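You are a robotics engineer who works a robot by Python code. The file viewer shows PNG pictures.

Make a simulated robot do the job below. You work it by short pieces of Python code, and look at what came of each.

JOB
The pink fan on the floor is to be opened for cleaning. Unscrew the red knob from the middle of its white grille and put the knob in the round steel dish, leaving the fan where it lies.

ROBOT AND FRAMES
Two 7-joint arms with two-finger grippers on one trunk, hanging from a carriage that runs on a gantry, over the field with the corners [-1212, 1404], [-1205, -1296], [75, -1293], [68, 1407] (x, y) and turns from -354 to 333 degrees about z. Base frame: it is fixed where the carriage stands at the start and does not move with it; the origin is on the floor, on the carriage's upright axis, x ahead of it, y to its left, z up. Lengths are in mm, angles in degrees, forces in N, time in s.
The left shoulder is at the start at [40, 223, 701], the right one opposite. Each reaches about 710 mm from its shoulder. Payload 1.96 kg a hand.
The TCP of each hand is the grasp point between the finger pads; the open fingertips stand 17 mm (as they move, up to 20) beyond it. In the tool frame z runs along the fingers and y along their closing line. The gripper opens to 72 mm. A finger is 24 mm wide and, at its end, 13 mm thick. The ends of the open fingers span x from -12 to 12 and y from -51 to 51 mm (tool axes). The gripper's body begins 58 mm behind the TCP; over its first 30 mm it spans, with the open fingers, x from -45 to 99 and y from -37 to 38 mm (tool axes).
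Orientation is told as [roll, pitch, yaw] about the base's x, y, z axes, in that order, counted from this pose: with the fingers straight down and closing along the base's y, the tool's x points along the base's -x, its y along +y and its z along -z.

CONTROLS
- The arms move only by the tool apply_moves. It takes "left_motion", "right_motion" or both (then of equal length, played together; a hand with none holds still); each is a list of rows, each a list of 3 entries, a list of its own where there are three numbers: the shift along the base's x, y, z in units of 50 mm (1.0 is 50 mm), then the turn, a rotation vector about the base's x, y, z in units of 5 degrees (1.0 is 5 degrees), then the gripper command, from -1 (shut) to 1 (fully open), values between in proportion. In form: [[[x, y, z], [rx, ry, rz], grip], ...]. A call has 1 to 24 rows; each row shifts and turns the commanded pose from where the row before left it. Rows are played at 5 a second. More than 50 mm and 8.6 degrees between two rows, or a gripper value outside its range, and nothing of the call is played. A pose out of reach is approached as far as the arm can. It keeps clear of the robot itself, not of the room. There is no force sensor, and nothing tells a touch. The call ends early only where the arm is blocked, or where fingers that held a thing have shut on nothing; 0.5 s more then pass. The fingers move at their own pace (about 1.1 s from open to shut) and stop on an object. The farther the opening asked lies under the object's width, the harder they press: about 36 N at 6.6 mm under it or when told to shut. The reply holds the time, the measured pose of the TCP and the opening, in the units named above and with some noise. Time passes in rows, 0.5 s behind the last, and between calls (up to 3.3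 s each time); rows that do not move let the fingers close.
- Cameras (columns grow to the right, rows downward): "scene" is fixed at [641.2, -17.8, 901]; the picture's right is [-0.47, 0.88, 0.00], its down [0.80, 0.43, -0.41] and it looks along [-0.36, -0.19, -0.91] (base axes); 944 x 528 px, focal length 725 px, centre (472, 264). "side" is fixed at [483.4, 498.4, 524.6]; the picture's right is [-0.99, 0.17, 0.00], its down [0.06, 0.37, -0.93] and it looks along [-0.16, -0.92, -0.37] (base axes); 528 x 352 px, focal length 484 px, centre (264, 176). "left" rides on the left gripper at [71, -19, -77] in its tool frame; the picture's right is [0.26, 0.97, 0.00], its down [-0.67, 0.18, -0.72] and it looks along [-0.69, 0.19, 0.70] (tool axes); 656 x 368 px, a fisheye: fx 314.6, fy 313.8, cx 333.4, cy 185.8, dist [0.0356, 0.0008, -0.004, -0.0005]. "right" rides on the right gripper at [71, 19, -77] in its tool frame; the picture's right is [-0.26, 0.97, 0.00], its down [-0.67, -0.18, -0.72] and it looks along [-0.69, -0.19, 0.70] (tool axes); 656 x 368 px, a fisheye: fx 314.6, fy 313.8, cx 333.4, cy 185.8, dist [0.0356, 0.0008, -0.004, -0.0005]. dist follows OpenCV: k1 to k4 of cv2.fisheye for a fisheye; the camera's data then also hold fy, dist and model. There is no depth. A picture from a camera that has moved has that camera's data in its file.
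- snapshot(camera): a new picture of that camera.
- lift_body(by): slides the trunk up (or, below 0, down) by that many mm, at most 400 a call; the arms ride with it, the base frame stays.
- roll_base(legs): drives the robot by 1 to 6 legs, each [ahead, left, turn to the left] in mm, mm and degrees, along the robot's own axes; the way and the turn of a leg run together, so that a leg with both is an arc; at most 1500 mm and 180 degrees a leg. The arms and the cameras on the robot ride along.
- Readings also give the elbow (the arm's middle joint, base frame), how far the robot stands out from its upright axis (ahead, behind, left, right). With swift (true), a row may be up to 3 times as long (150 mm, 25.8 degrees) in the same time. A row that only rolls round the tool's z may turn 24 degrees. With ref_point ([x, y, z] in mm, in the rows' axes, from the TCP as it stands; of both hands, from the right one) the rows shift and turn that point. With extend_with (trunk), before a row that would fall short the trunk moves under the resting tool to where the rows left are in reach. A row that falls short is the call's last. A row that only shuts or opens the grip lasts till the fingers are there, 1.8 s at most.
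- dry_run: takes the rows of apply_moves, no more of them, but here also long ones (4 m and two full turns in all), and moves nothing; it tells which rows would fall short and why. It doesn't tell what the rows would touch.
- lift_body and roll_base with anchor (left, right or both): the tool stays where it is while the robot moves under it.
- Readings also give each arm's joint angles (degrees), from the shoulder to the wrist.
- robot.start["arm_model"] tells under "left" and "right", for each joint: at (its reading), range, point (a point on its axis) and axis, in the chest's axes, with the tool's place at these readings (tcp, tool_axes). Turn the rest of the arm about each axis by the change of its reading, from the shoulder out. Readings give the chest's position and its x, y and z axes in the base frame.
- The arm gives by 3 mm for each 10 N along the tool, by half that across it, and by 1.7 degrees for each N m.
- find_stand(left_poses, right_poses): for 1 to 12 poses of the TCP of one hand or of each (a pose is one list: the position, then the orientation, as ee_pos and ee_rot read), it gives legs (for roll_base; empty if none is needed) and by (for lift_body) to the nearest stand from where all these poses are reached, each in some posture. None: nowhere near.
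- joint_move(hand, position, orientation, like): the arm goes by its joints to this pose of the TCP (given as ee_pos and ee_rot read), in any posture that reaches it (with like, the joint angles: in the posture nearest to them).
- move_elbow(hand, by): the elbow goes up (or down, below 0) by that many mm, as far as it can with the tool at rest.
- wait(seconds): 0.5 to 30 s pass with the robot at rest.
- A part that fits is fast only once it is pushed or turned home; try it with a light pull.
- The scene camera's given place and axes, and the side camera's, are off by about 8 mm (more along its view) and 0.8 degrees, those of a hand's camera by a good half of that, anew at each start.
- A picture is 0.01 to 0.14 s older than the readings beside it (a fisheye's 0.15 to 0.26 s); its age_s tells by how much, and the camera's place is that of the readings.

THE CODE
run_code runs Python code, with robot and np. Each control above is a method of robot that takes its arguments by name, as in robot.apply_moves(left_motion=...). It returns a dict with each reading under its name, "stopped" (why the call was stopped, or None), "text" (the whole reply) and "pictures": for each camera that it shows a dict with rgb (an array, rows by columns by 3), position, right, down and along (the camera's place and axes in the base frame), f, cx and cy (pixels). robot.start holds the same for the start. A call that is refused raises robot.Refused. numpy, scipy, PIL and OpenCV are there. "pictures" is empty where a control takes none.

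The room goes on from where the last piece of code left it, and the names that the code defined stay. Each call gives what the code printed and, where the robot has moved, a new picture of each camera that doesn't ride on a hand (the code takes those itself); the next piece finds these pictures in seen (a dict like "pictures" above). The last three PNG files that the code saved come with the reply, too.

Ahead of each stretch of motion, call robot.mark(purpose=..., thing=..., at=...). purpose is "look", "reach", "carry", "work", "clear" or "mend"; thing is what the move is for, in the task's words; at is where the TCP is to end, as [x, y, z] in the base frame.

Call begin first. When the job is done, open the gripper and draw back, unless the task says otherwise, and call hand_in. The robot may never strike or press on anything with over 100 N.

Request:
begin()

```text
The code runs in /workdir/runs/start0.
time: 0.0
left_ee_pos: [253.2, 23.9, 344.2]
left_ee_rot: [0.1, 0.0, 0.0]
left_width: 72.1
left_joint angles: [92.0, -1.6, 58.0, 108.0, 58.7, 7.5, 16.9]
left_elbow: [300.0, 190.8, 696.2]
right_ee_pos: [322.5, -270.3, 360.9]
right_ee_rot: [0.0, 0.0, 0.0]
right_width: 71.7
right_joint angles: [120.1, 14.9, 0.9, 115.6, 8.2, -3.7, -13.0]
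right_elbow: [270.1, -289.7, 802.6]
trunk travel left (down, up): [-24.0, 816.0]
robot x, y, heading: [0.4, 0.6, 0.1]
stands out: [368.0, 94.0, 284.0, 345.0]
chest position: [0.1, 0.0, 700.4]
chest axes: [[1.0, 0.0, 0.0], [0.0, 1.0, 0.0], [0.0, 0.0, 1.0]]
at 0 s; pictures: scene, side
```

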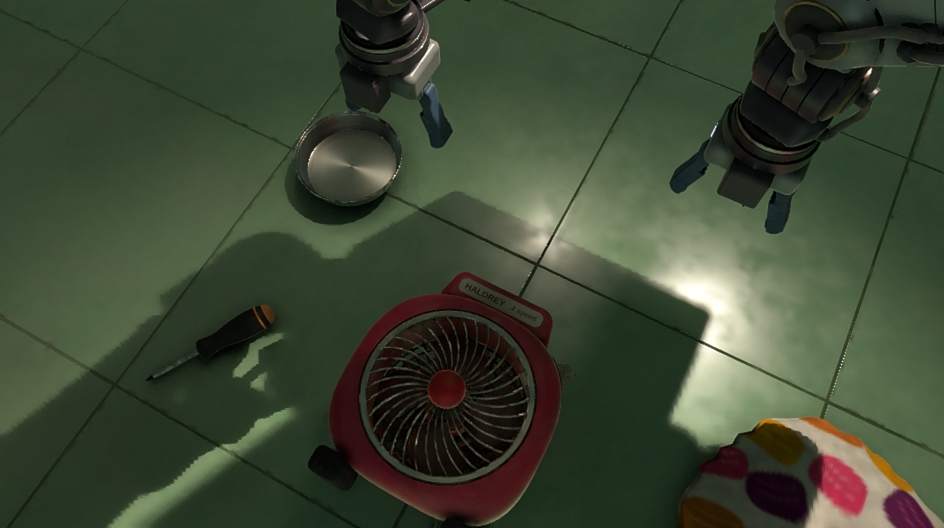

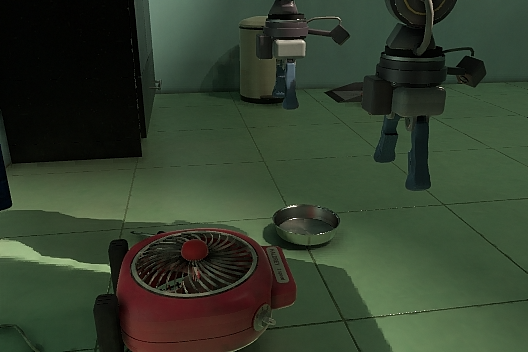

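```python
from PIL import Image
import cv2
S=robot.start
print(S.keys())
print(S['arm_model'])
for k,p in S['pictures'].items():
    print(k,{a:b for a,b in p.items() if a!='rgb'})
def crop(p,box,name,s=6):
    im=Image.fromarray(p['rgb'] if isinstance(p,dict) else p).crop(box)
    im=im.resize((im.width*s,im.height*s),Image.BICUBIC); im.save(name)
P=S['pictures']
crop(P['scene'],(300,250,600,528),'a.png',4)
crop(P['side'],(85,190,355,352),'b.png',5)
```

```text
dict_keys(['stopped', 'text', 'time', 'left_ee_pos', 'left_ee_rot', 'left_width', 'left_joint angles', 'left_elbow', 'right_ee_pos', 'right_ee_rot', 'right_width', 'right_joint angles', 'right_elbow', 'trunk travel left (down, up)', 'robot x, y, heading', 'stands out', 'chest position', 'chest axes', 'pictures', 'arm_model'])
{'left': {'at': [92.0, -1.6, 57.99, 107.97, 58.72, 7.48, 16.91], 'range': [[-66.0, 170.0], [-23.0, 147.0], [-147.0, 147.0], [2.0, 144.0], [-84.0, 84.0], [-115.0, 115.0], [-172.0, 172.0]], 'point': [[40.0, 157.9, 0.0], [40.0, 222.7, 0.0], [118.1, 220.5, 2.7], [300.2, 191.9, -5.6], [262.6, 21.1, -114.4], [254.0, 23.8, -183.2], [254.0, 23.9, -238.2]], 'axis': [[0.0, -1.0, 0.0], [-0.0348, 0.0, 0.9994], [-0.999, 0.0279, -0.0348], [0.0443, 0.5298, -0.8469], [0.9487, -0.2881, -0.1306], [-0.2907, -0.9568, -0.0008], [0.0002, -0.0009, 1.0]], 'slides': [False, False, False, False, False, False, False], 'tcp': [253.9, 24.0, -356.2], 'tool_axes': [[-1.0, -0.0002, 0.0002], [-0.0002, 1.0, 0.0009], [-0.0002, 0.0009, -1.0]]}, 'right': {'at': [120.13, 14.86, 0.89, 115.59, 8.2, -3.73, -13.02], 'range': [[-66.0, 170.0], [-23.0, 147.0], [-147.0, 147.0], [2.0, 144.0], [-84.0, 84.0], [-115.0, 115.0], [-172.0, 172.0]], 'point': [[40.0, -157.9, 0.0], [40.0, -222.7, 0.0], [105.4, -242.7, 37.9], [271.9, -289.1, 102.5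], [318.2, -270.0, -97.2], [322.6, -271.0, -166.5], [322.6, -271.0, -221.5]], 'axis': [[0.0, -1.0, 0.0], [0.502, 0.0, -0.8649], [0.836, -0.2564, 0.4852], [0.2139, 0.9664, 0.1422], [-0.9722, 0.2248, -0.065], [-0.2253, -0.9743, 0.0001], [-0.0001, 0.0, -1.0]], 'slides': [False, False, False, False, False, False, False], 'tcp': [322.6, -271.0, -339.5], 'tool_axes': [[-1.0, 0.0, 0.0001], [0.0, 1.0, 0.0], [-0.0001, 0.0, -1.0]]}}
scene {'position': array([641.2, -17.8, 901. ]), 'right': array([-0.4703,  0.8825,  0.    ]), 'down': array([ 0.8041,  0.4285, -0.412 ]), 'along': array([-0.3636, -0.1938, -0.9112]), 'f': 725.3, 'cx': 472.0, 'cy': 264.0, 'age_s': 0.118}
right {'position': array([ 252.7, -252. ,  438.2]), 'right': array([ 2.616e-01,  9.652e-01, -3.000e-04]), 'down': array([ 0.674 , -0.1824,  0.7159]), 'along': array([ 0.691 , -0.1873, -0.6982]), 'f': 314.6, 'cx': 333.4, 'cy': 185.8, 'fy': 313.8, 'dist': array([ 0.0356,  0.0008, -0.004 , -0.0005]), 'model': 'fisheye', 'age_s': 0.234}
left {'position': array([184.4,   4.3, 421.3]), 'right': array([-2.630e-01,  9.648e-01,  9.000e-04]), 'down': array([0.6734, 0.1828, 0.7163]), 'along': array([ 0.691 ,  0.1889, -0.6978]), 'f': 314.6, 'cx': 333.4, 'cy': 185.8, 'fy': 313.8, 'dist': array([ 0.0356,  0.0008, -0.004 , -0.0005]), 'model': 'fisheye', 'age_s': 0.206}
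side {'position': array([483.4, 498.4, 524.6]), 'right': array([-0.9857,  0.1683,  0.    ]), 'down': array([ 0.0624,  0.3656, -0.9287]), 'along': array([-0.1563, -0.9154, -0.3709]), 'f': 483.6, 'cx': 264.0, 'cy': 176.0, 'age_s': 0.07}
at 0 s; pictures: a.png, b.png
```

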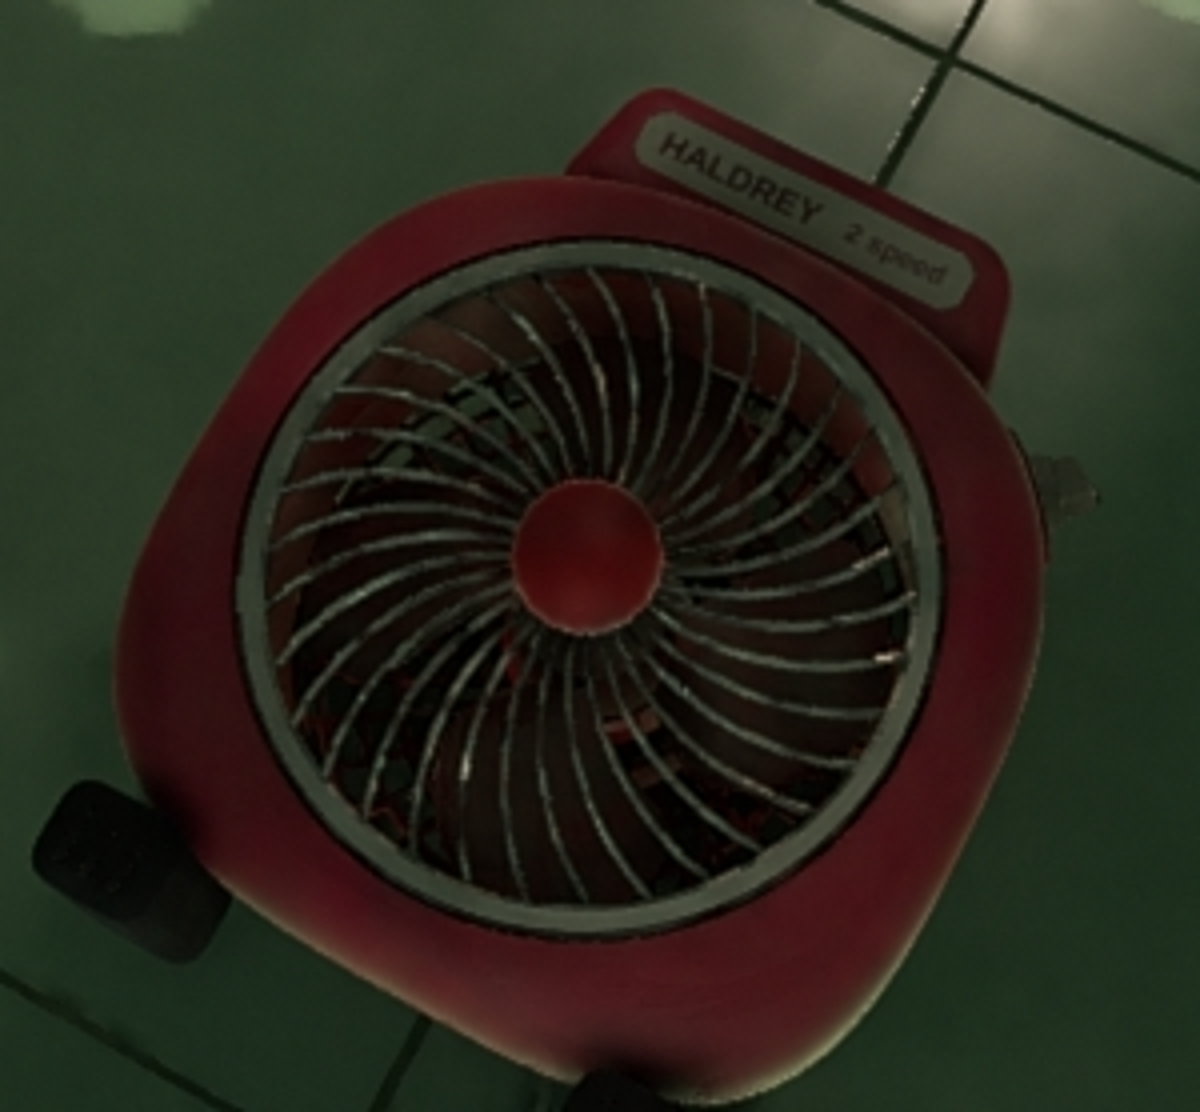

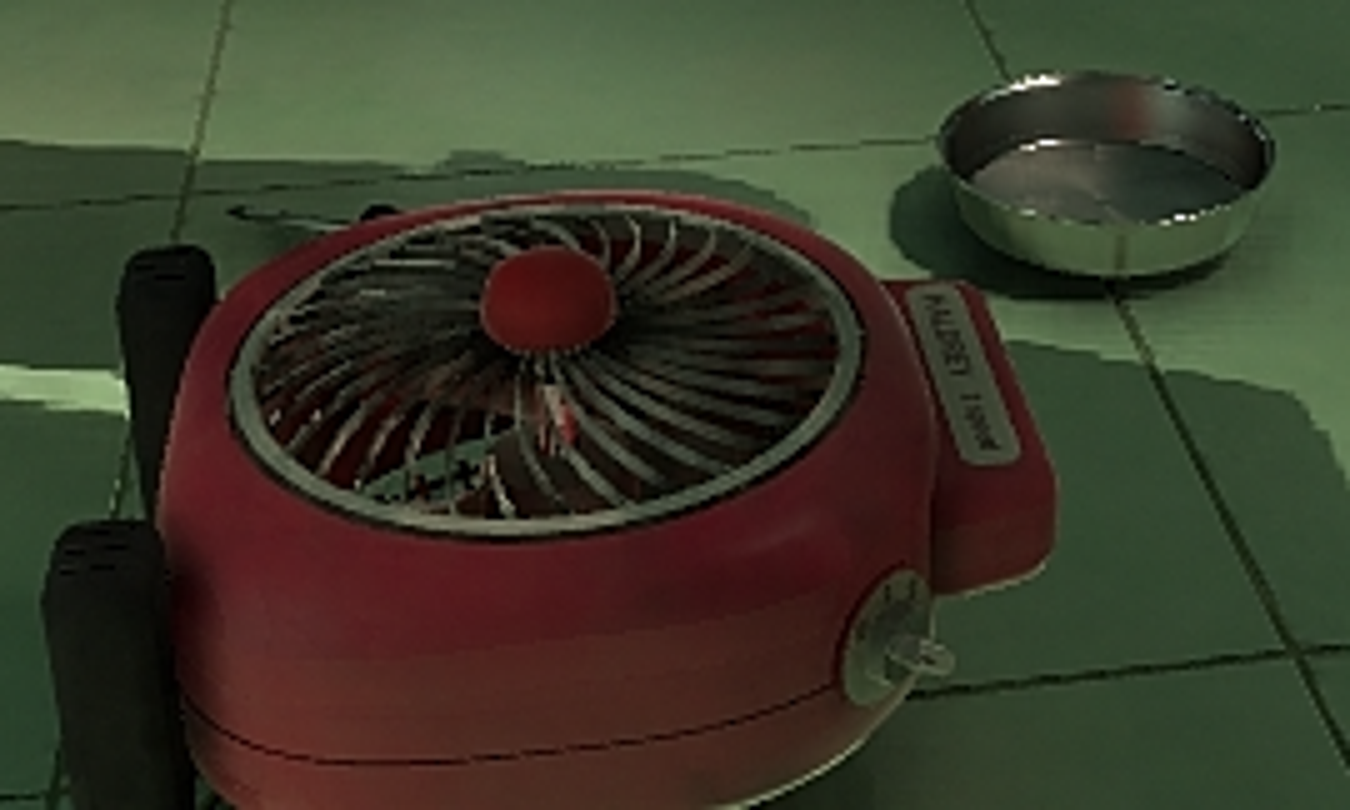

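```python
def ray(p,u,v):
    if p.get('model')=='fisheye':
        K=np.array([[p['f'],0,p['cx']],[0,p['fy'],p['cy']],[0,0,1.]])
        x,y=cv2.fisheye.undistortPoints(np.array([[[u,v]]],float),K,np.array(p['dist'],float))[0,0]
    else:
        x=(u-p['cx'])/p['f'];y=(v-p['cy'])/p['f']
    d=x*np.array(p['right'])+y*np.array(p['down'])+np.array(p['along'])
    return np.array(p['position'],float),d/np.linalg.norm(d)
def proj(p,X):
    X=np.atleast_2d(X)-np.array(p['position'])
    c=np.stack([X@p['right'],X@p['down'],X@p['along']],1)
    if p.get('model')=='fisheye':
        r=np.hypot(c[:,0],c[:,1]);th=np.arctan2(r,c[:,2]);k=p['dist']
        td=th*(1+k[0]*th**2+k[1]*th**4+k[2]*th**6+k[3]*th**8)
        return np.stack([p['cx']+p['f']*td*c[:,0]/r,p['cy']+p['fy']*td*c[:,1]/r],1)
    return np.stack([p['cx']+p['f']*c[:,0]/c[:,2],p['cy']+p['f']*c[:,1]/c[:,2]],1)
def tri(rs):
    A=np.zeros((3,3));b=np.zeros(3)
    for o,d in rs:
        M=np.eye(3)-np.outer(d,d);A+=M;b+=M@o
    X=np.linalg.solve(A,b)
    return X,[np.linalg.norm(np.cross(X-o,d)) for o,d in rs]
def onz(p,u,v,z):
    o,d=ray(p,u,v);return o+d*(z-o[2])/d[2]
print('knob',tri([ray(P['scene'],300+588/4,250+556/4),ray(P['side'],85+548/5,190+292/5)]))
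print('dish rim',tri([ray(P['scene'],349,158.5),ray(P['side'],85+1107/5,190+148/5)]))
print('dish bottom',tri([ray(P['scene'],352,166),ray(P['side'],85+1105/5,190+197/5)]))
print('tile',tri([ray(P['scene'],537,264.5),ray(P['side'],85+1293/5,190+657/5)]))
for k in('left','right'):
    crop(P[k],(0,0,656,368),k+'.png',2)
crop(P['scene'],(270,90,430,240),'a.png',6)
```

```text
knob (array([ 481.62366957, -131.44608827,  160.95378296]), [np.float64(2.2166215886811296), np.float64(2.216621588681096)])
dish rim (array([ 231.90967493, -429.9194905 ,   37.26199867]), [np.float64(2.3669689598312003), np.float64(2.3669689598312464)])
dish bottom (array([ 230.55884698, -430.8427847 ,   12.85631799]), [np.float64(1.0621077466026185), np.float64(1.062107746602403)])
tile (array([ 240.44308299, -131.06408442,   -1.40964405]), [np.float64(0.3675637010489638), np.float64(0.36756370104890873)])
at 0 s; pictures: left.png, right.png, a.png
```

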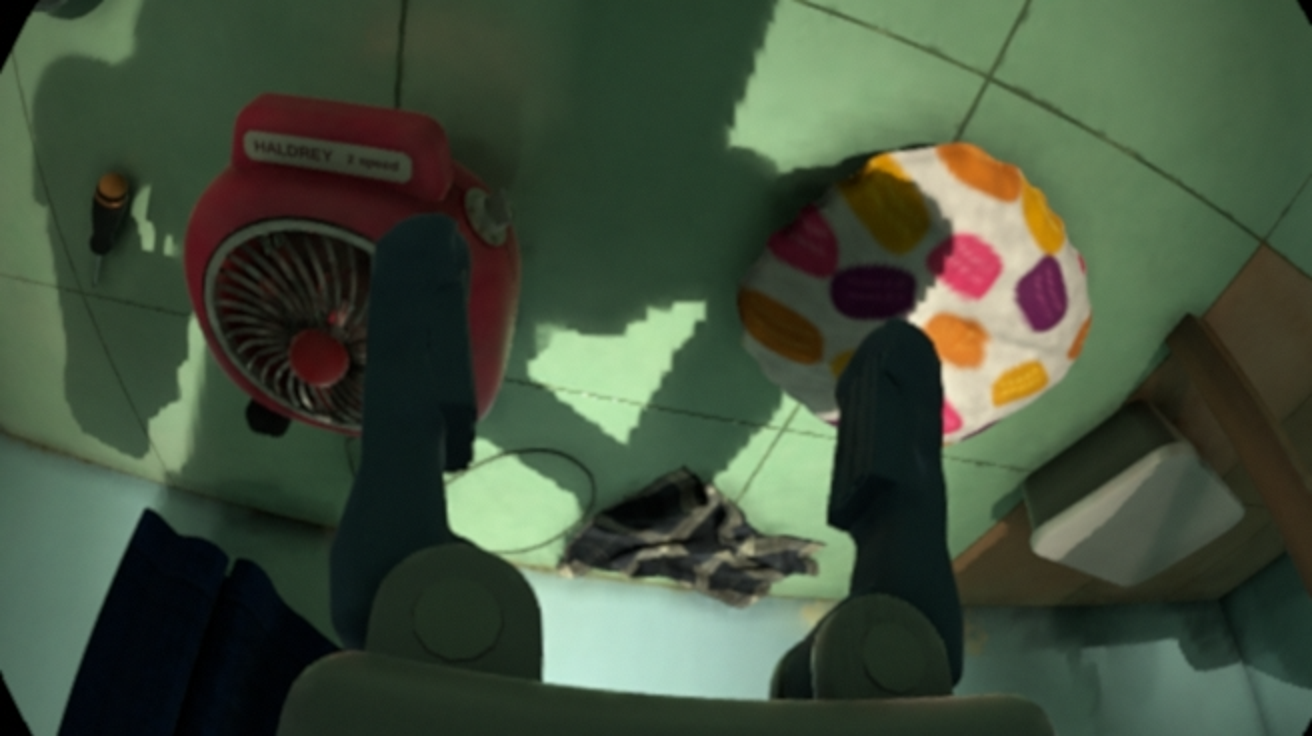

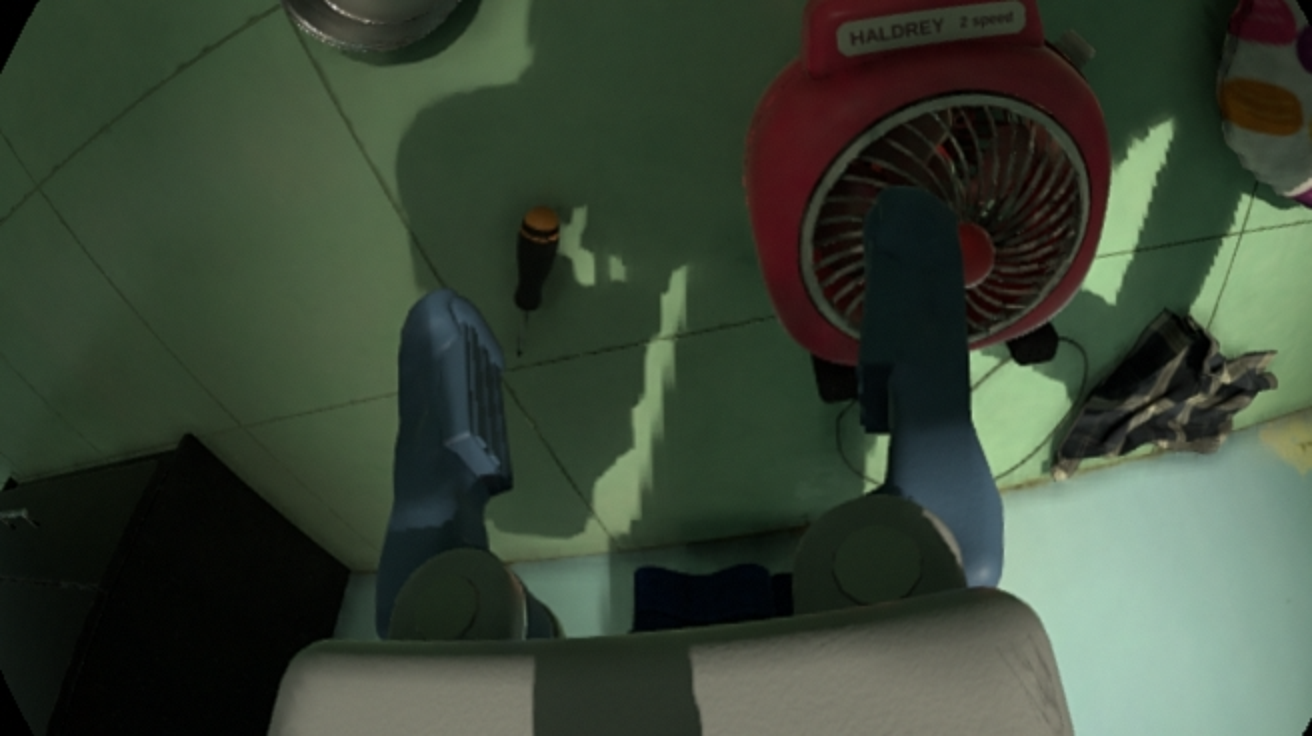

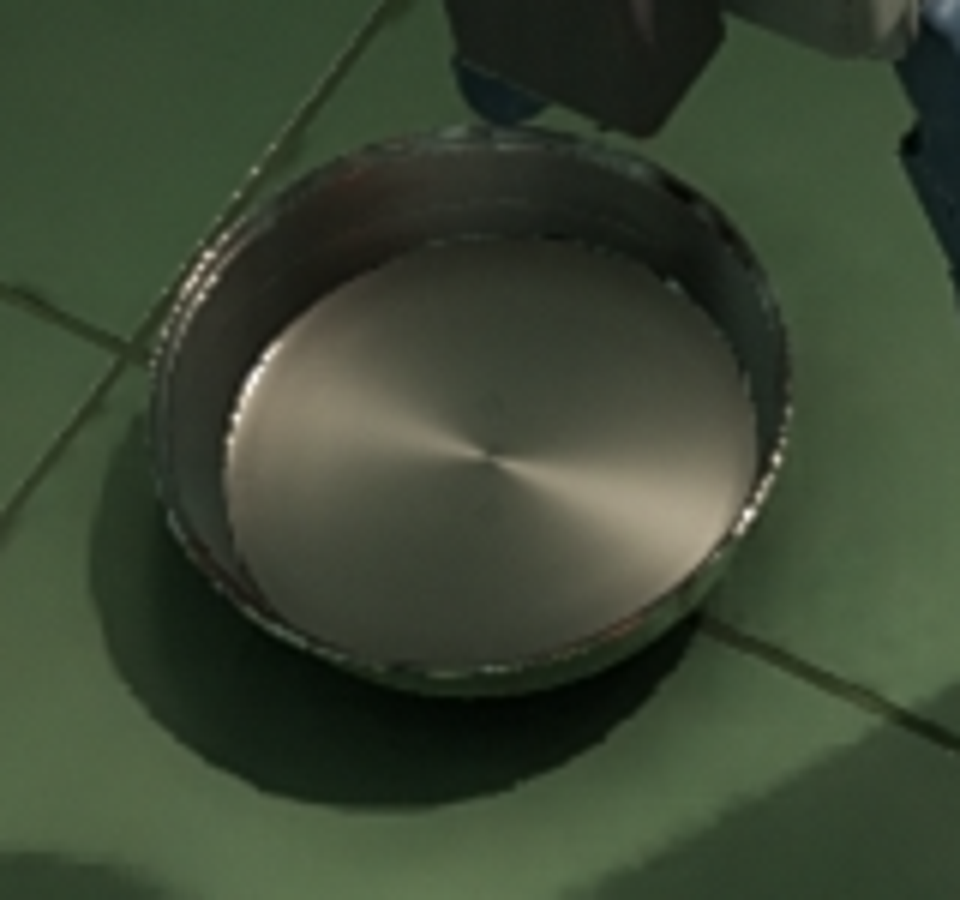

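```python
def gam(p,g=0.6):
    return (255*(p['rgb']/255.)**g).astype(np.uint8)
def avg(cam,n=4):
    ps=[robot.snapshot(camera=cam)['pictures'][cam] for i in range(n)]
    p=dict(ps[-1]);p['rgb']=np.mean([q['rgb'] for q in ps],0).astype(np.uint8)
    for k in('position','right','down','along'): p[k]=np.mean([q[k] for q in ps],0)
    return p
sc=lambda x,y:(300+x/4,250+y/4)
sd=lambda x,y:(85+x/5,190+y/5)
hl=lambda x,y:(x/2,y/2)
pts={'H':[sc(672,148),sd(937,300),hl(258,148),hl(855,40)],
     'd':[sc(940,275),sd(983,445),hl(396,167),hl(1010,17)]}
for k,v in pts.items():
    rs=[ray(P[c],*uv) for c,uv in zip(('scene','side','left','right'),v)]
    print(k,tri(rs),tri(rs[:2]),tri(rs[2:]))
print('knob w/ left',tri([ray(P['scene'],*sc(588,556)),ray(P['side'],*sd(548,298)),ray(P['left'],*hl(319,358))]))
crop(gam(P['side']),(170,228,220,273),'a.png',20)
crop(gam(P['scene']),(420,362,475,415),'b.png',18)
crop(gam(P['left']),(80,35,280,235),'c.png',5)
print(robot.find_stand(right_poses=[[482,-131,160,0,0,0],[482,-131,220,0,0,0]]))
print(robot.find_stand(right_poses=[[231,-430,25,0,0,0]]))
print(robot.find_stand(right_poses=[[482,-131,160,0,0,0],[231,-430,25,0,0,0]]))
```

```text
H (array([ 358.35689102, -179.11209431,  123.28718786]), [np.float64(5.47261412351415), np.float64(5.650225522078675), np.float64(7.151649574249711), np.float64(3.87227226690565)]) (array([ 356.31942325, -174.11820309,  121.18738035]), [np.float64(1.7012792966310066), np.float64(1.7012792966310253)]) (array([ 359.29137444, -183.29223236,  128.08352758]), [np.float64(2.2241284516823625), np.float64(2.224128451682499)])
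d (array([358.31987211, -93.42575118, 123.01882941]), [np.float64(5.687550279797631), np.float64(3.2808942879965466), np.float64(6.864024065628972), np.float64(3.148960499882877)]) (array([357.42947804, -87.77155287, 123.58757992]), [np.float64(0.1593728945431525), np.float64(0.15937289454311568)]) (array([358.19210576, -98.03127017, 127.87246715]), [np.float64(2.5372265076831018), np.float64(2.537226507683029)])
knob w/ left (array([ 482.1078736 , -134.58160381,  161.72176027]), [np.float64(3.9785688547970386), np.float64(4.2470672740699325), np.float64(6.506080175891995)])
{'stopped': None, 'text': 'legs: [[69.0, -0.8, 0.0], [0.0, 0.0, 60.0]]\nby: 0.0', 'legs': [[69.0, -0.8, 0.0], [0.0, 0.0, 60.0]], 'by': 0.0, 'pictures': {}}
{'stopped': None, 'text': 'legs: [[69.5, -225.8, 0.0], [0.0, 0.0, 15.0]]\nby: 0.0', 'legs': [[69.5, -225.8, 0.0], [0.0, 0.0, 15.0]], 'by': 0.0, 'pictures': {}}
{'stopped': None, 'text': 'legs: [[69.7, -300.8, 0.0], [0.0, 0.0, 60.0]]\nby: 0.0', 'legs': [[69.7, -300.8, 0.0], [0.0, 0.0, 60.0]], 'by': 0.0, 'pictures': {}}
at 0 s; pictures: scene, side, a.png, b.png, c.png
```

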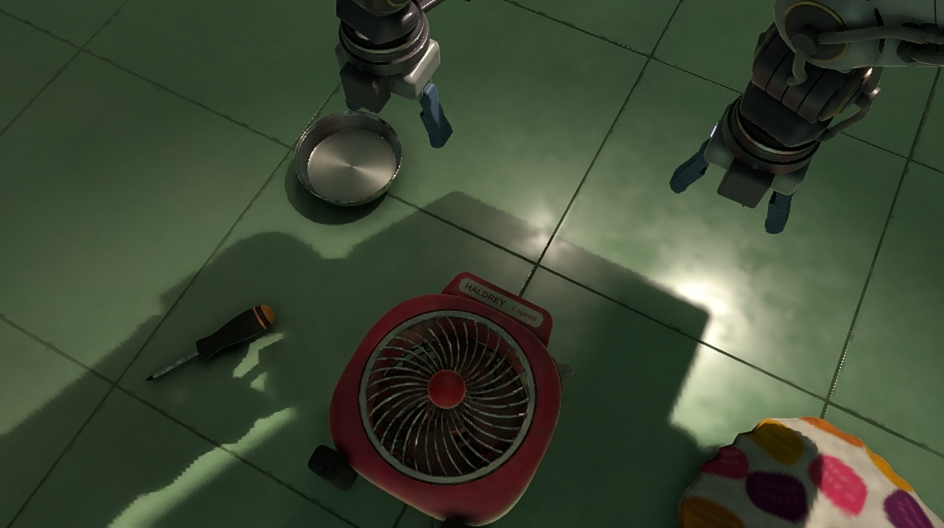

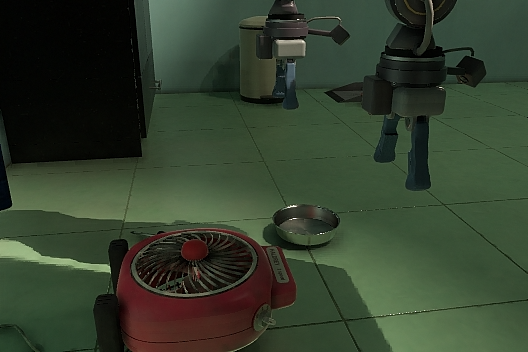

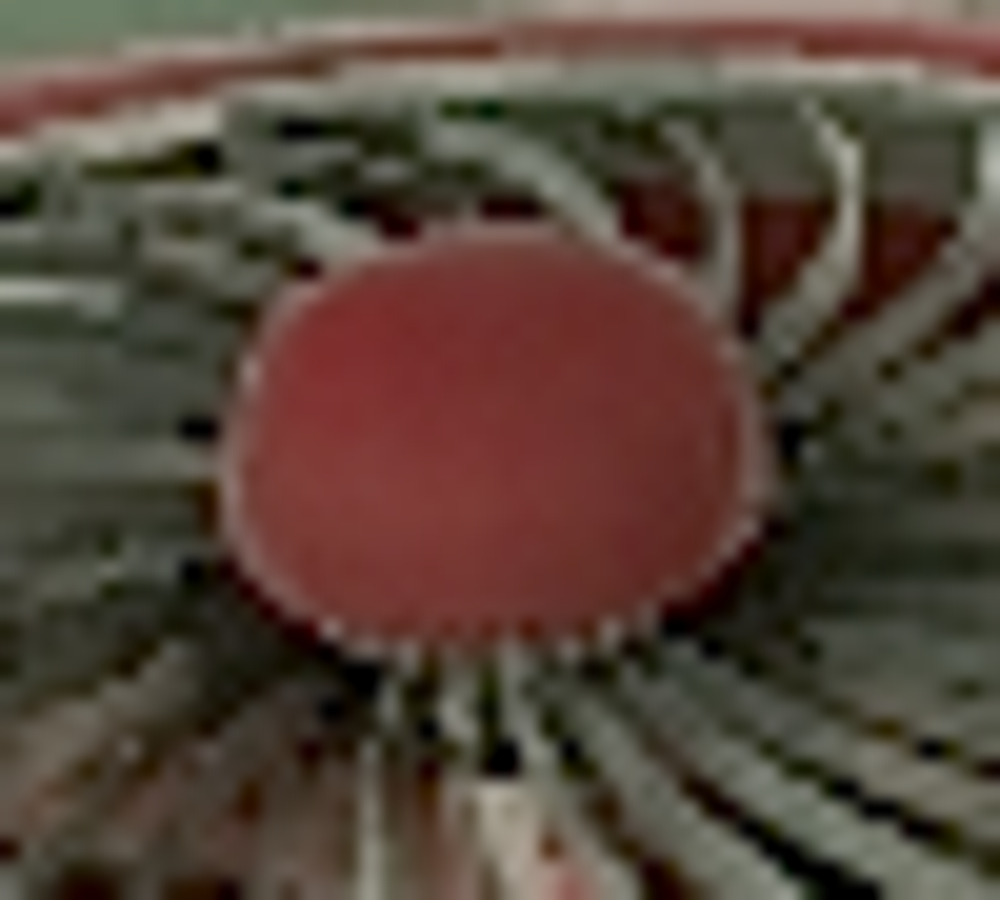

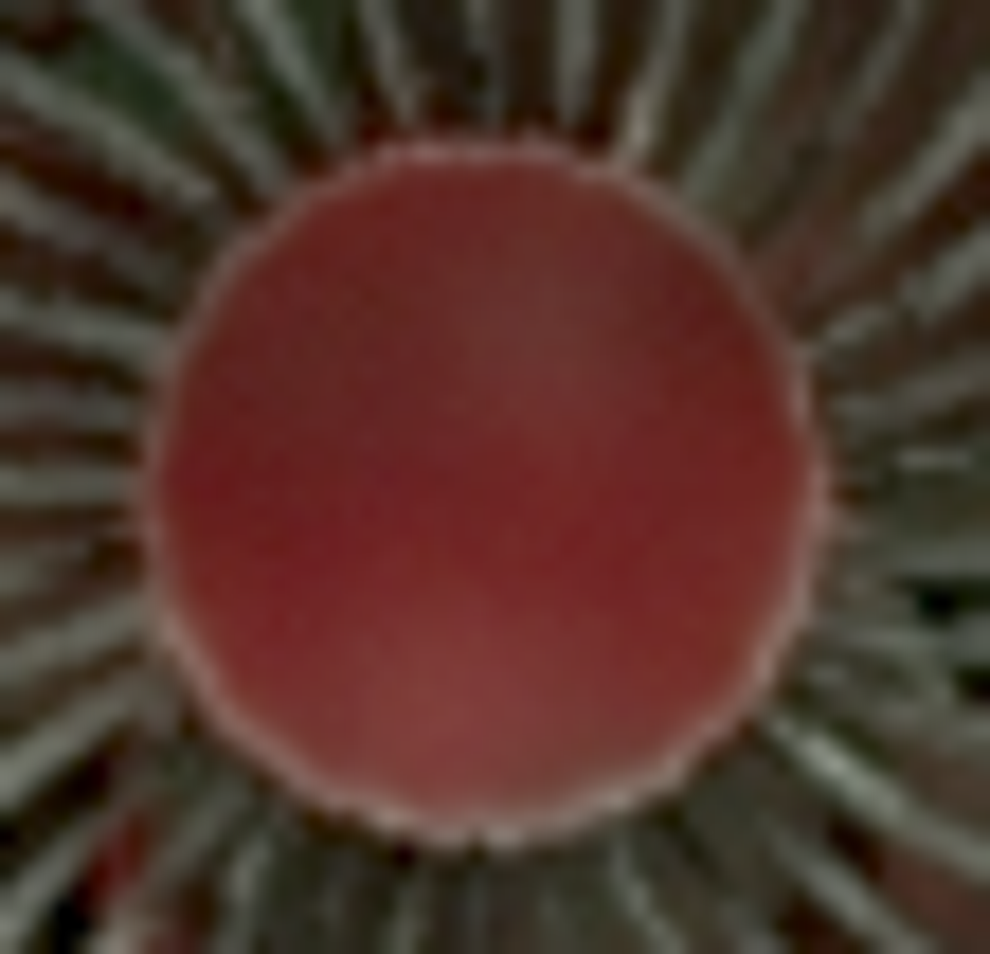

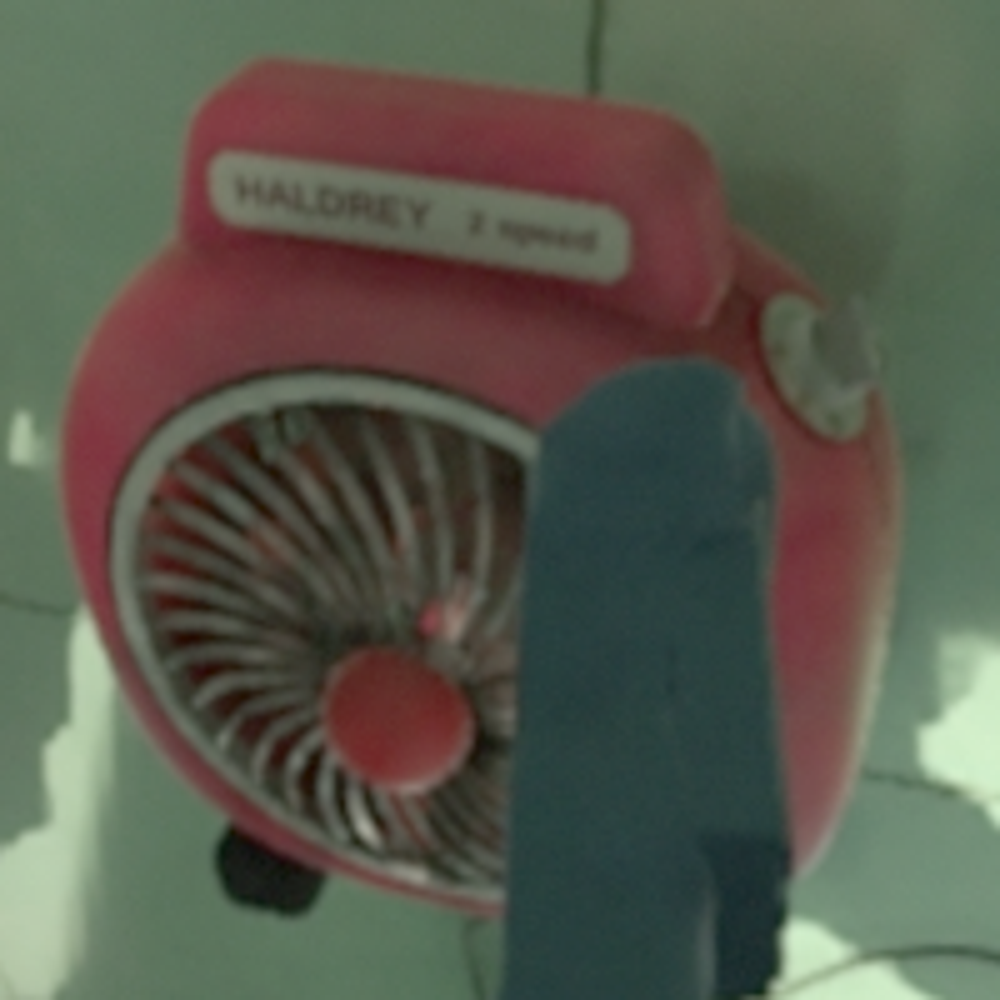

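```python
A0={c:avg(c,4) for c in('scene','side','left','right')}
robot.mark(purpose='reach',thing='red knob',at=[482,-133,172])
r=robot.roll_base(legs=[[50,-105,20]]) if False else None
# an arc: body-frame way that ends at (66,-100) with 20 deg of turn
th=np.radians(20)
V=np.array([[np.sin(th),-(1-np.cos(th))],[1-np.cos(th),np.sin(th)]])/th
w=np.linalg.solve(V,[66,-100]);print(w)
r=robot.roll_base(legs=[[float(w[0]),float(w[1]),20]])
print(r['text'])
A1={c:avg(c,4) for c in('scene','side','left','right')};R1=r
for k in('left','right'):
    crop(gam(A1[k]),(0,0,656,368),k+'.png',2)
```

```text
[  47.87518425 -110.50171362]
time: 1.6
left_ee_pos: [293.4, 14.7, 344.6]
left_ee_rot: [0.1, 0.0, 20.6]
left_width: 72.1
left_joint angles: [92.0, -1.6, 58.0, 108.0, 58.7, 7.5, 16.9]
left_elbow: [280.6, 186.9, 695.6]
right_ee_pos: [460.6, -236.6, 359.7]
right_ee_rot: [0.1, 0.2, 20.4]
right_width: 71.7
right_joint angles: [120.1, 14.8, 0.9, 115.6, 8.2, -3.7, -13.0]
right_elbow: [423.2, -270.7, 803.5]
trunk travel left (down, up): [-24.0, 816.0]
robot x, y, heading: [65.5, -99.3, 20.7]
stands out: [367.0, 94.0, 285.0, 344.0]
chest position: [63.7, -97.0, 700.8]
chest axes: [[0.9366, 0.3503, -0.0005], [-0.3503, 0.9366, 0.0008], [0.0008, -0.0006, 1.0]]
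at 2 s; pictures: scene, side, left.png, right.png
```

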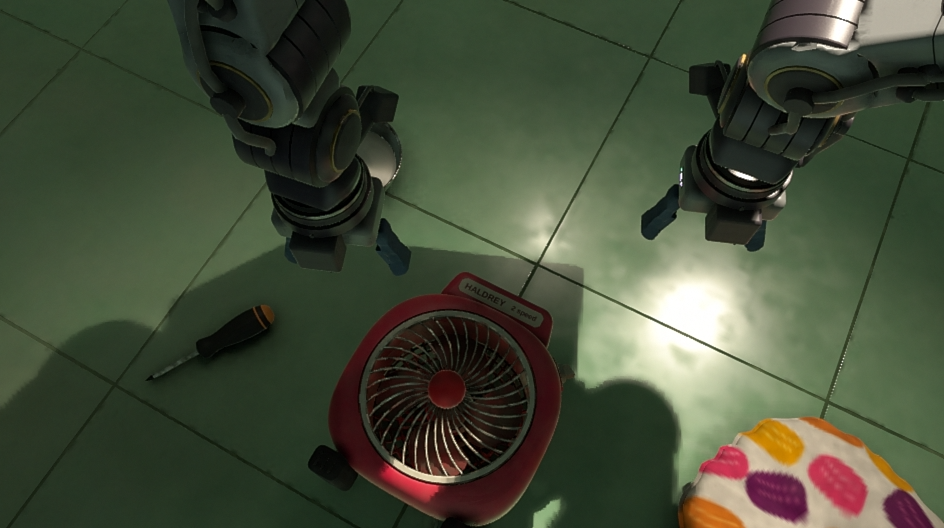

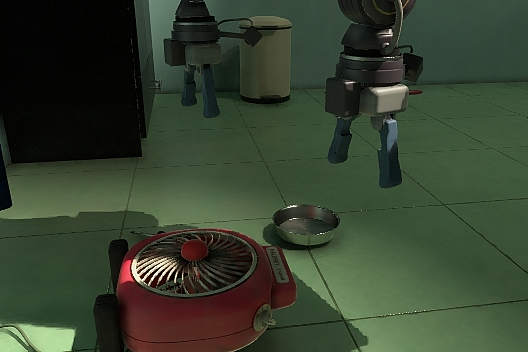

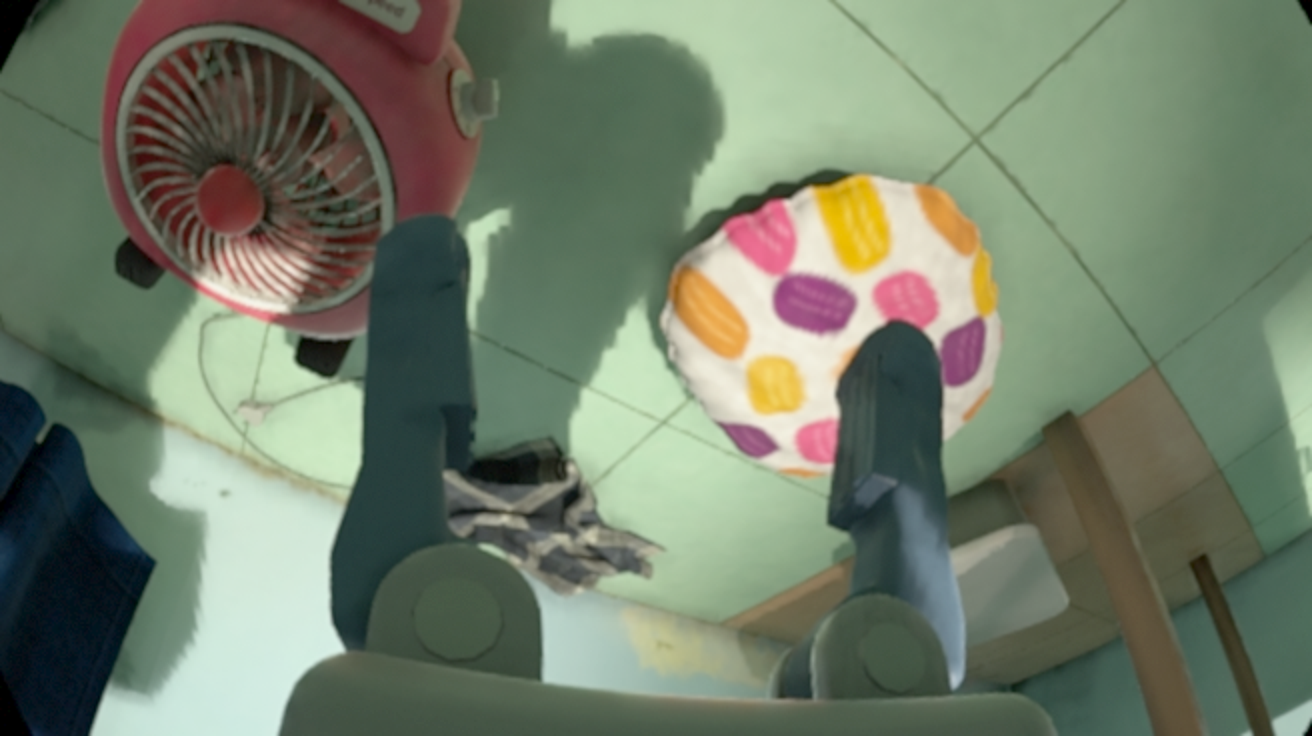

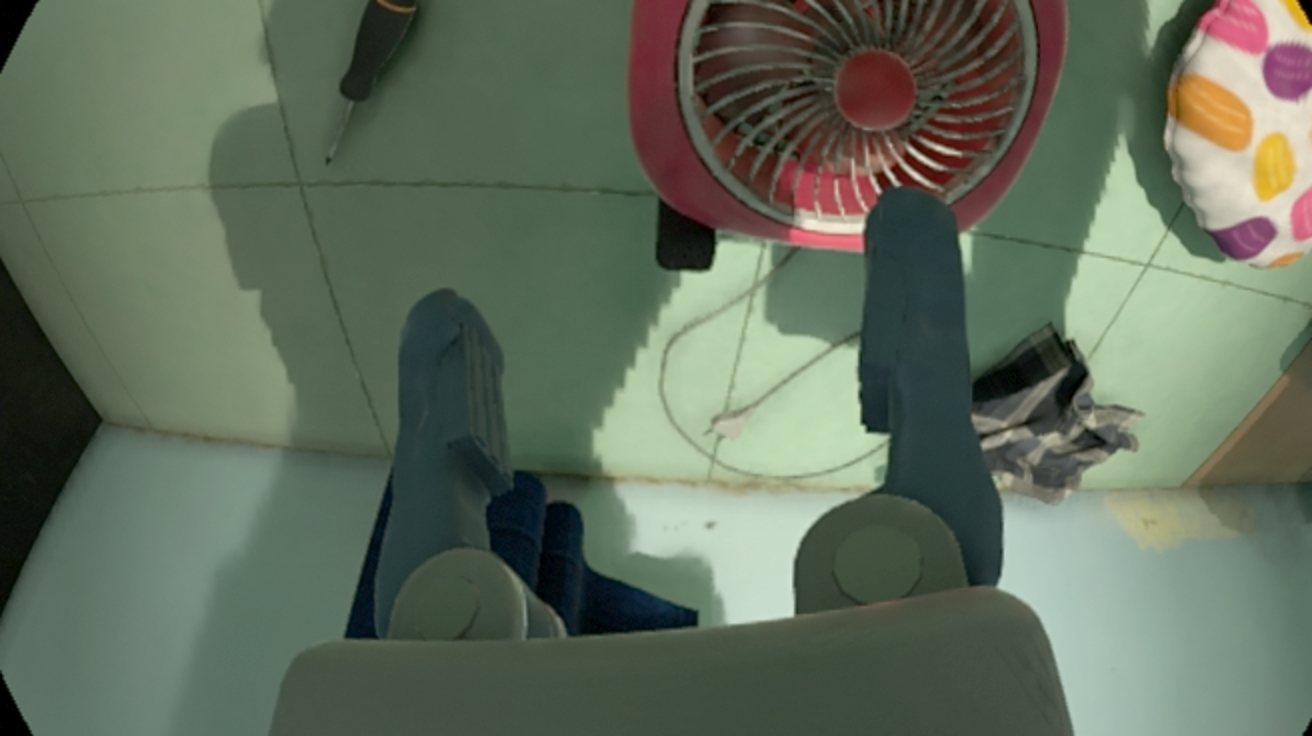

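```python
from scipy.spatial.transform import Rotation as Rot
from scipy.optimize import least_squares
from PIL import ImageDraw
T0=np.diag([-1.,1,-1])
def Rtool(rot): return Rot.from_euler('xyz',rot,degrees=True).as_matrix()@T0
def tips(r,h):
    R=Rtool(r[h+'_ee_rot']);p=np.array(r[h+'_ee_pos']);w=r[h+'_width']/2
    return [np.array([p+R@[x,s*y,17] for x,y in((-12,w+1),(12,w+1),(12,w+14),(-12,w+14))]) for s in(-1,1)]
def overlay(p,box,polys,s=6,g=0.6):
    im=Image.fromarray(gam(p,g)).crop(box);im=im.resize((im.width*s,im.height*s),Image.BICUBIC)
    d=ImageDraw.Draw(im)
    for X in polys:
        uv=(proj(p,X)-box[:2])*s
        d.line([tuple(q) for q in uv]+[tuple(uv[0])],fill=(255,255,0))
    return im
pl=tips(R1,'left')+tips(R1,'right')
overlay(A1['side'],(150,20,440,200),pl,5).save('a.png')
overlay(A1['scene'],(260,160,800,300),pl,3).save('b.png')
print(tri([ray(A1['scene'],447,389.2),ray(A1['side'],194.7,250),ray(A1['left'],115,100.5),ray(A1['right'],437.5,45),ray(A0['left'],159.5,179)]))
r=robot.snapshot(camera='side');print(r['text'])
p=np.array(r['right_ee_pos'])
for yaw in(-100,-120,-140):
    print(yaw,robot.dry_run(right_motion=[[list((np.array([482,-134,215])-p)/50),[0,0,(yaw-20.4)/5],1],[[0,0,-45/50],[0,0,0],1],[[0,0,0],[0,0,320/5],1]])['text'])
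```

```text
(array([ 480.72093358, -136.82901215,  159.43546573]), [np.float64(6.194578285806478), np.float64(3.4037287743994376), np.float64(1.9440491401123081), np.float64(6.161783948256959), np.float64(7.042653921760908)])
taken
Traceback (most recent call last):
  File "code5", line 22, in <module>
    p=np.array(r['right_ee_pos'])
               ~^^^^^^^^^^^^^^^^
KeyError: 'right_ee_pos'
at 2 s; pictures: a.png, b.png
```

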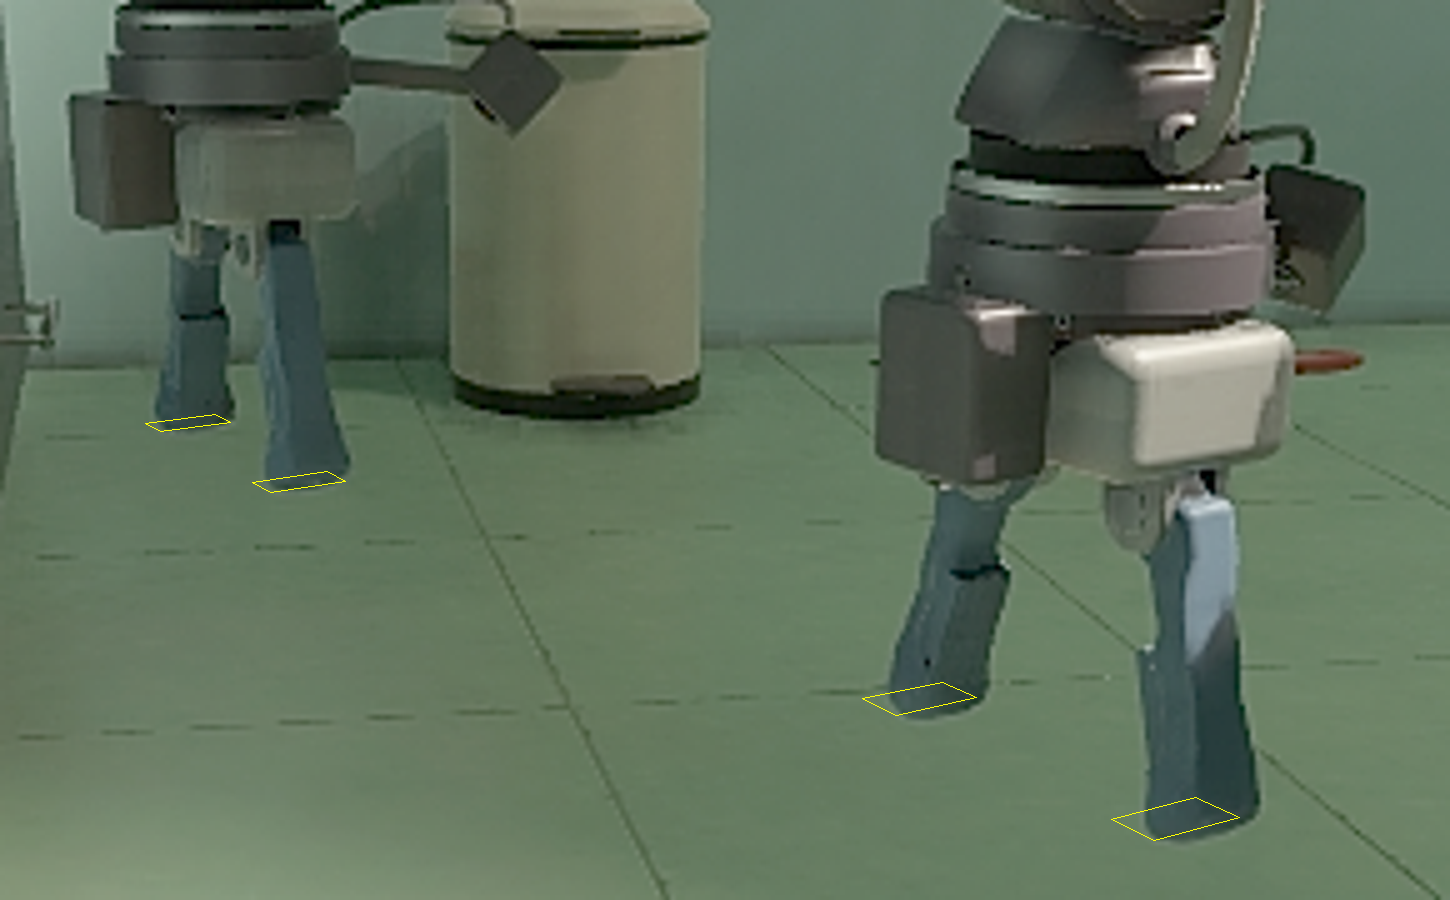

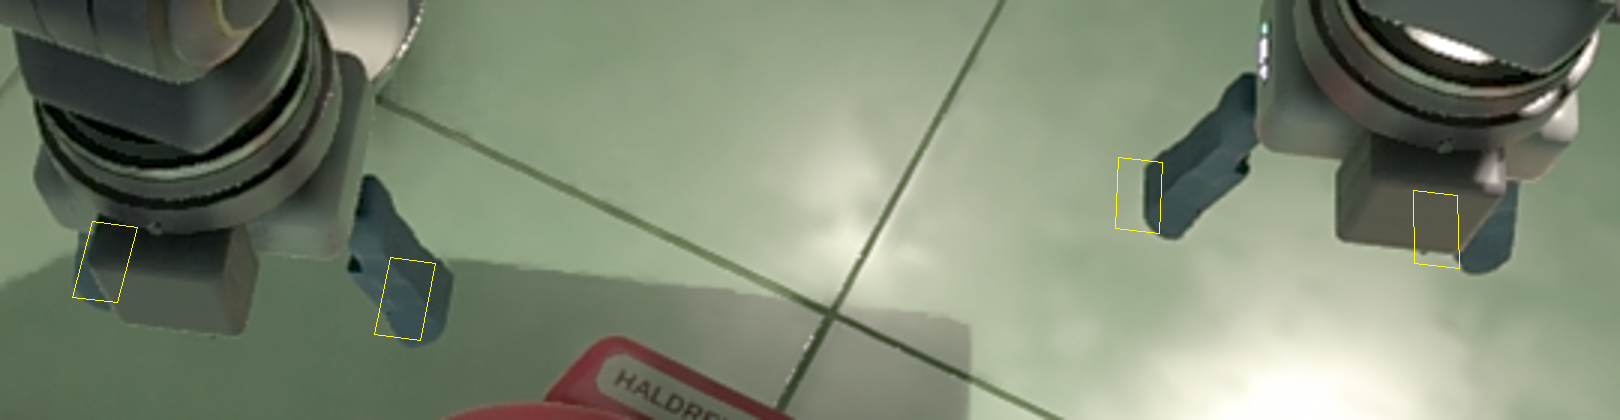

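```python
views={'scene':(A1['scene'],'scene'),'side':(A1['side'],'side'),'l0':(A0['left'],'left'),'l1':(A1['left'],'left'),'r0':(A0['right'],'right'),'r1':(A1['right'],'right')}
cand={'scene':[(537.3,264.7),(651,57.5),(292,149),(116,385.5),(826,402),(81,48),(909,160)],
'side':[(343.6,321.4),(122.4,228.8),(264,161.6),(247,127.6),(437,204)],
'l0':[hl(84,292),hl(989,78),hl(783,428),hl(1264,241)],
'l1':[hl(975,139),hl(667,421),hl(1156,365)],
'r0':[hl(503,372),hl(40,186),hl(1244,234)],
'r1':[hl(303,184),hl(1147,263),hl(20,201)]}
for v,l in cand.items():
    for uv in l: print(v,uv,onz(views[v][0],*uv,0).round())
p=np.array(R1['right_ee_pos'])
for yaw in(-100,-120,-140):
    print(yaw,robot.dry_run(right_motion=[[list((np.array([482,-138,215])-p)/50),[0,0,(yaw-20.4)/5],1],[[0,0,-45/50],[0,0,0],1],[[0,0,0],[0,0,320/5],1]])['text'])
```

```text
scene (537.3, 264.7) [ 241. -130.    0.]
scene (651, 57.5) [-163. -129.    0.]
scene (292, 149) [ 242. -530.    0.]
scene (116, 385.5) [ 643. -528.   -0.]
scene (826, 402) [240. 272.   0.]
scene (81, 48) [ 242. -929.    0.]
scene (909, 160) [-165.  275.    0.]
side (343.6, 321.4) [ 241. -129.    0.]
side (122.4, 228.8) [ 638. -529.    0.]
side (264, 161.6) [ 242. -917.    0.]
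side (247, 127.6) [  242. -1310.     0.]
side (437, 204) [-141. -532.    0.]
l0 (42.0, 146.0) [ 649. -544.    0.]
l0 (494.5, 39.0) [248. 262.   0.]
l0 (391.5, 214.0) [653. 261.   0.]
l0 (632.0, 120.5) [248. 670.   0.]
l1 (487.5, 69.5) [243. 267.   0.]
l1 (333.5, 210.5) [645. 268.   0.]
l1 (578.0, 182.5) [244. 682.   0.]
r0 (251.5, 186.0) [ 643. -531.   -0.]
r0 (20.0, 93.0) [ 249. -926.    0.]
r0 (622.0, 117.0) [644. 272.   0.]
r1 (151.5, 92.0) [ 634. -529.    0.]
r1 (573.5, 131.5) [632. 263.   0.]
r1 (10.0, 100.5) [ 633. -922.    0.]
-100 every row is in reach
-120 every row is in reach
-140 every row is in reach
at 2 s; pictures: scene, side
```

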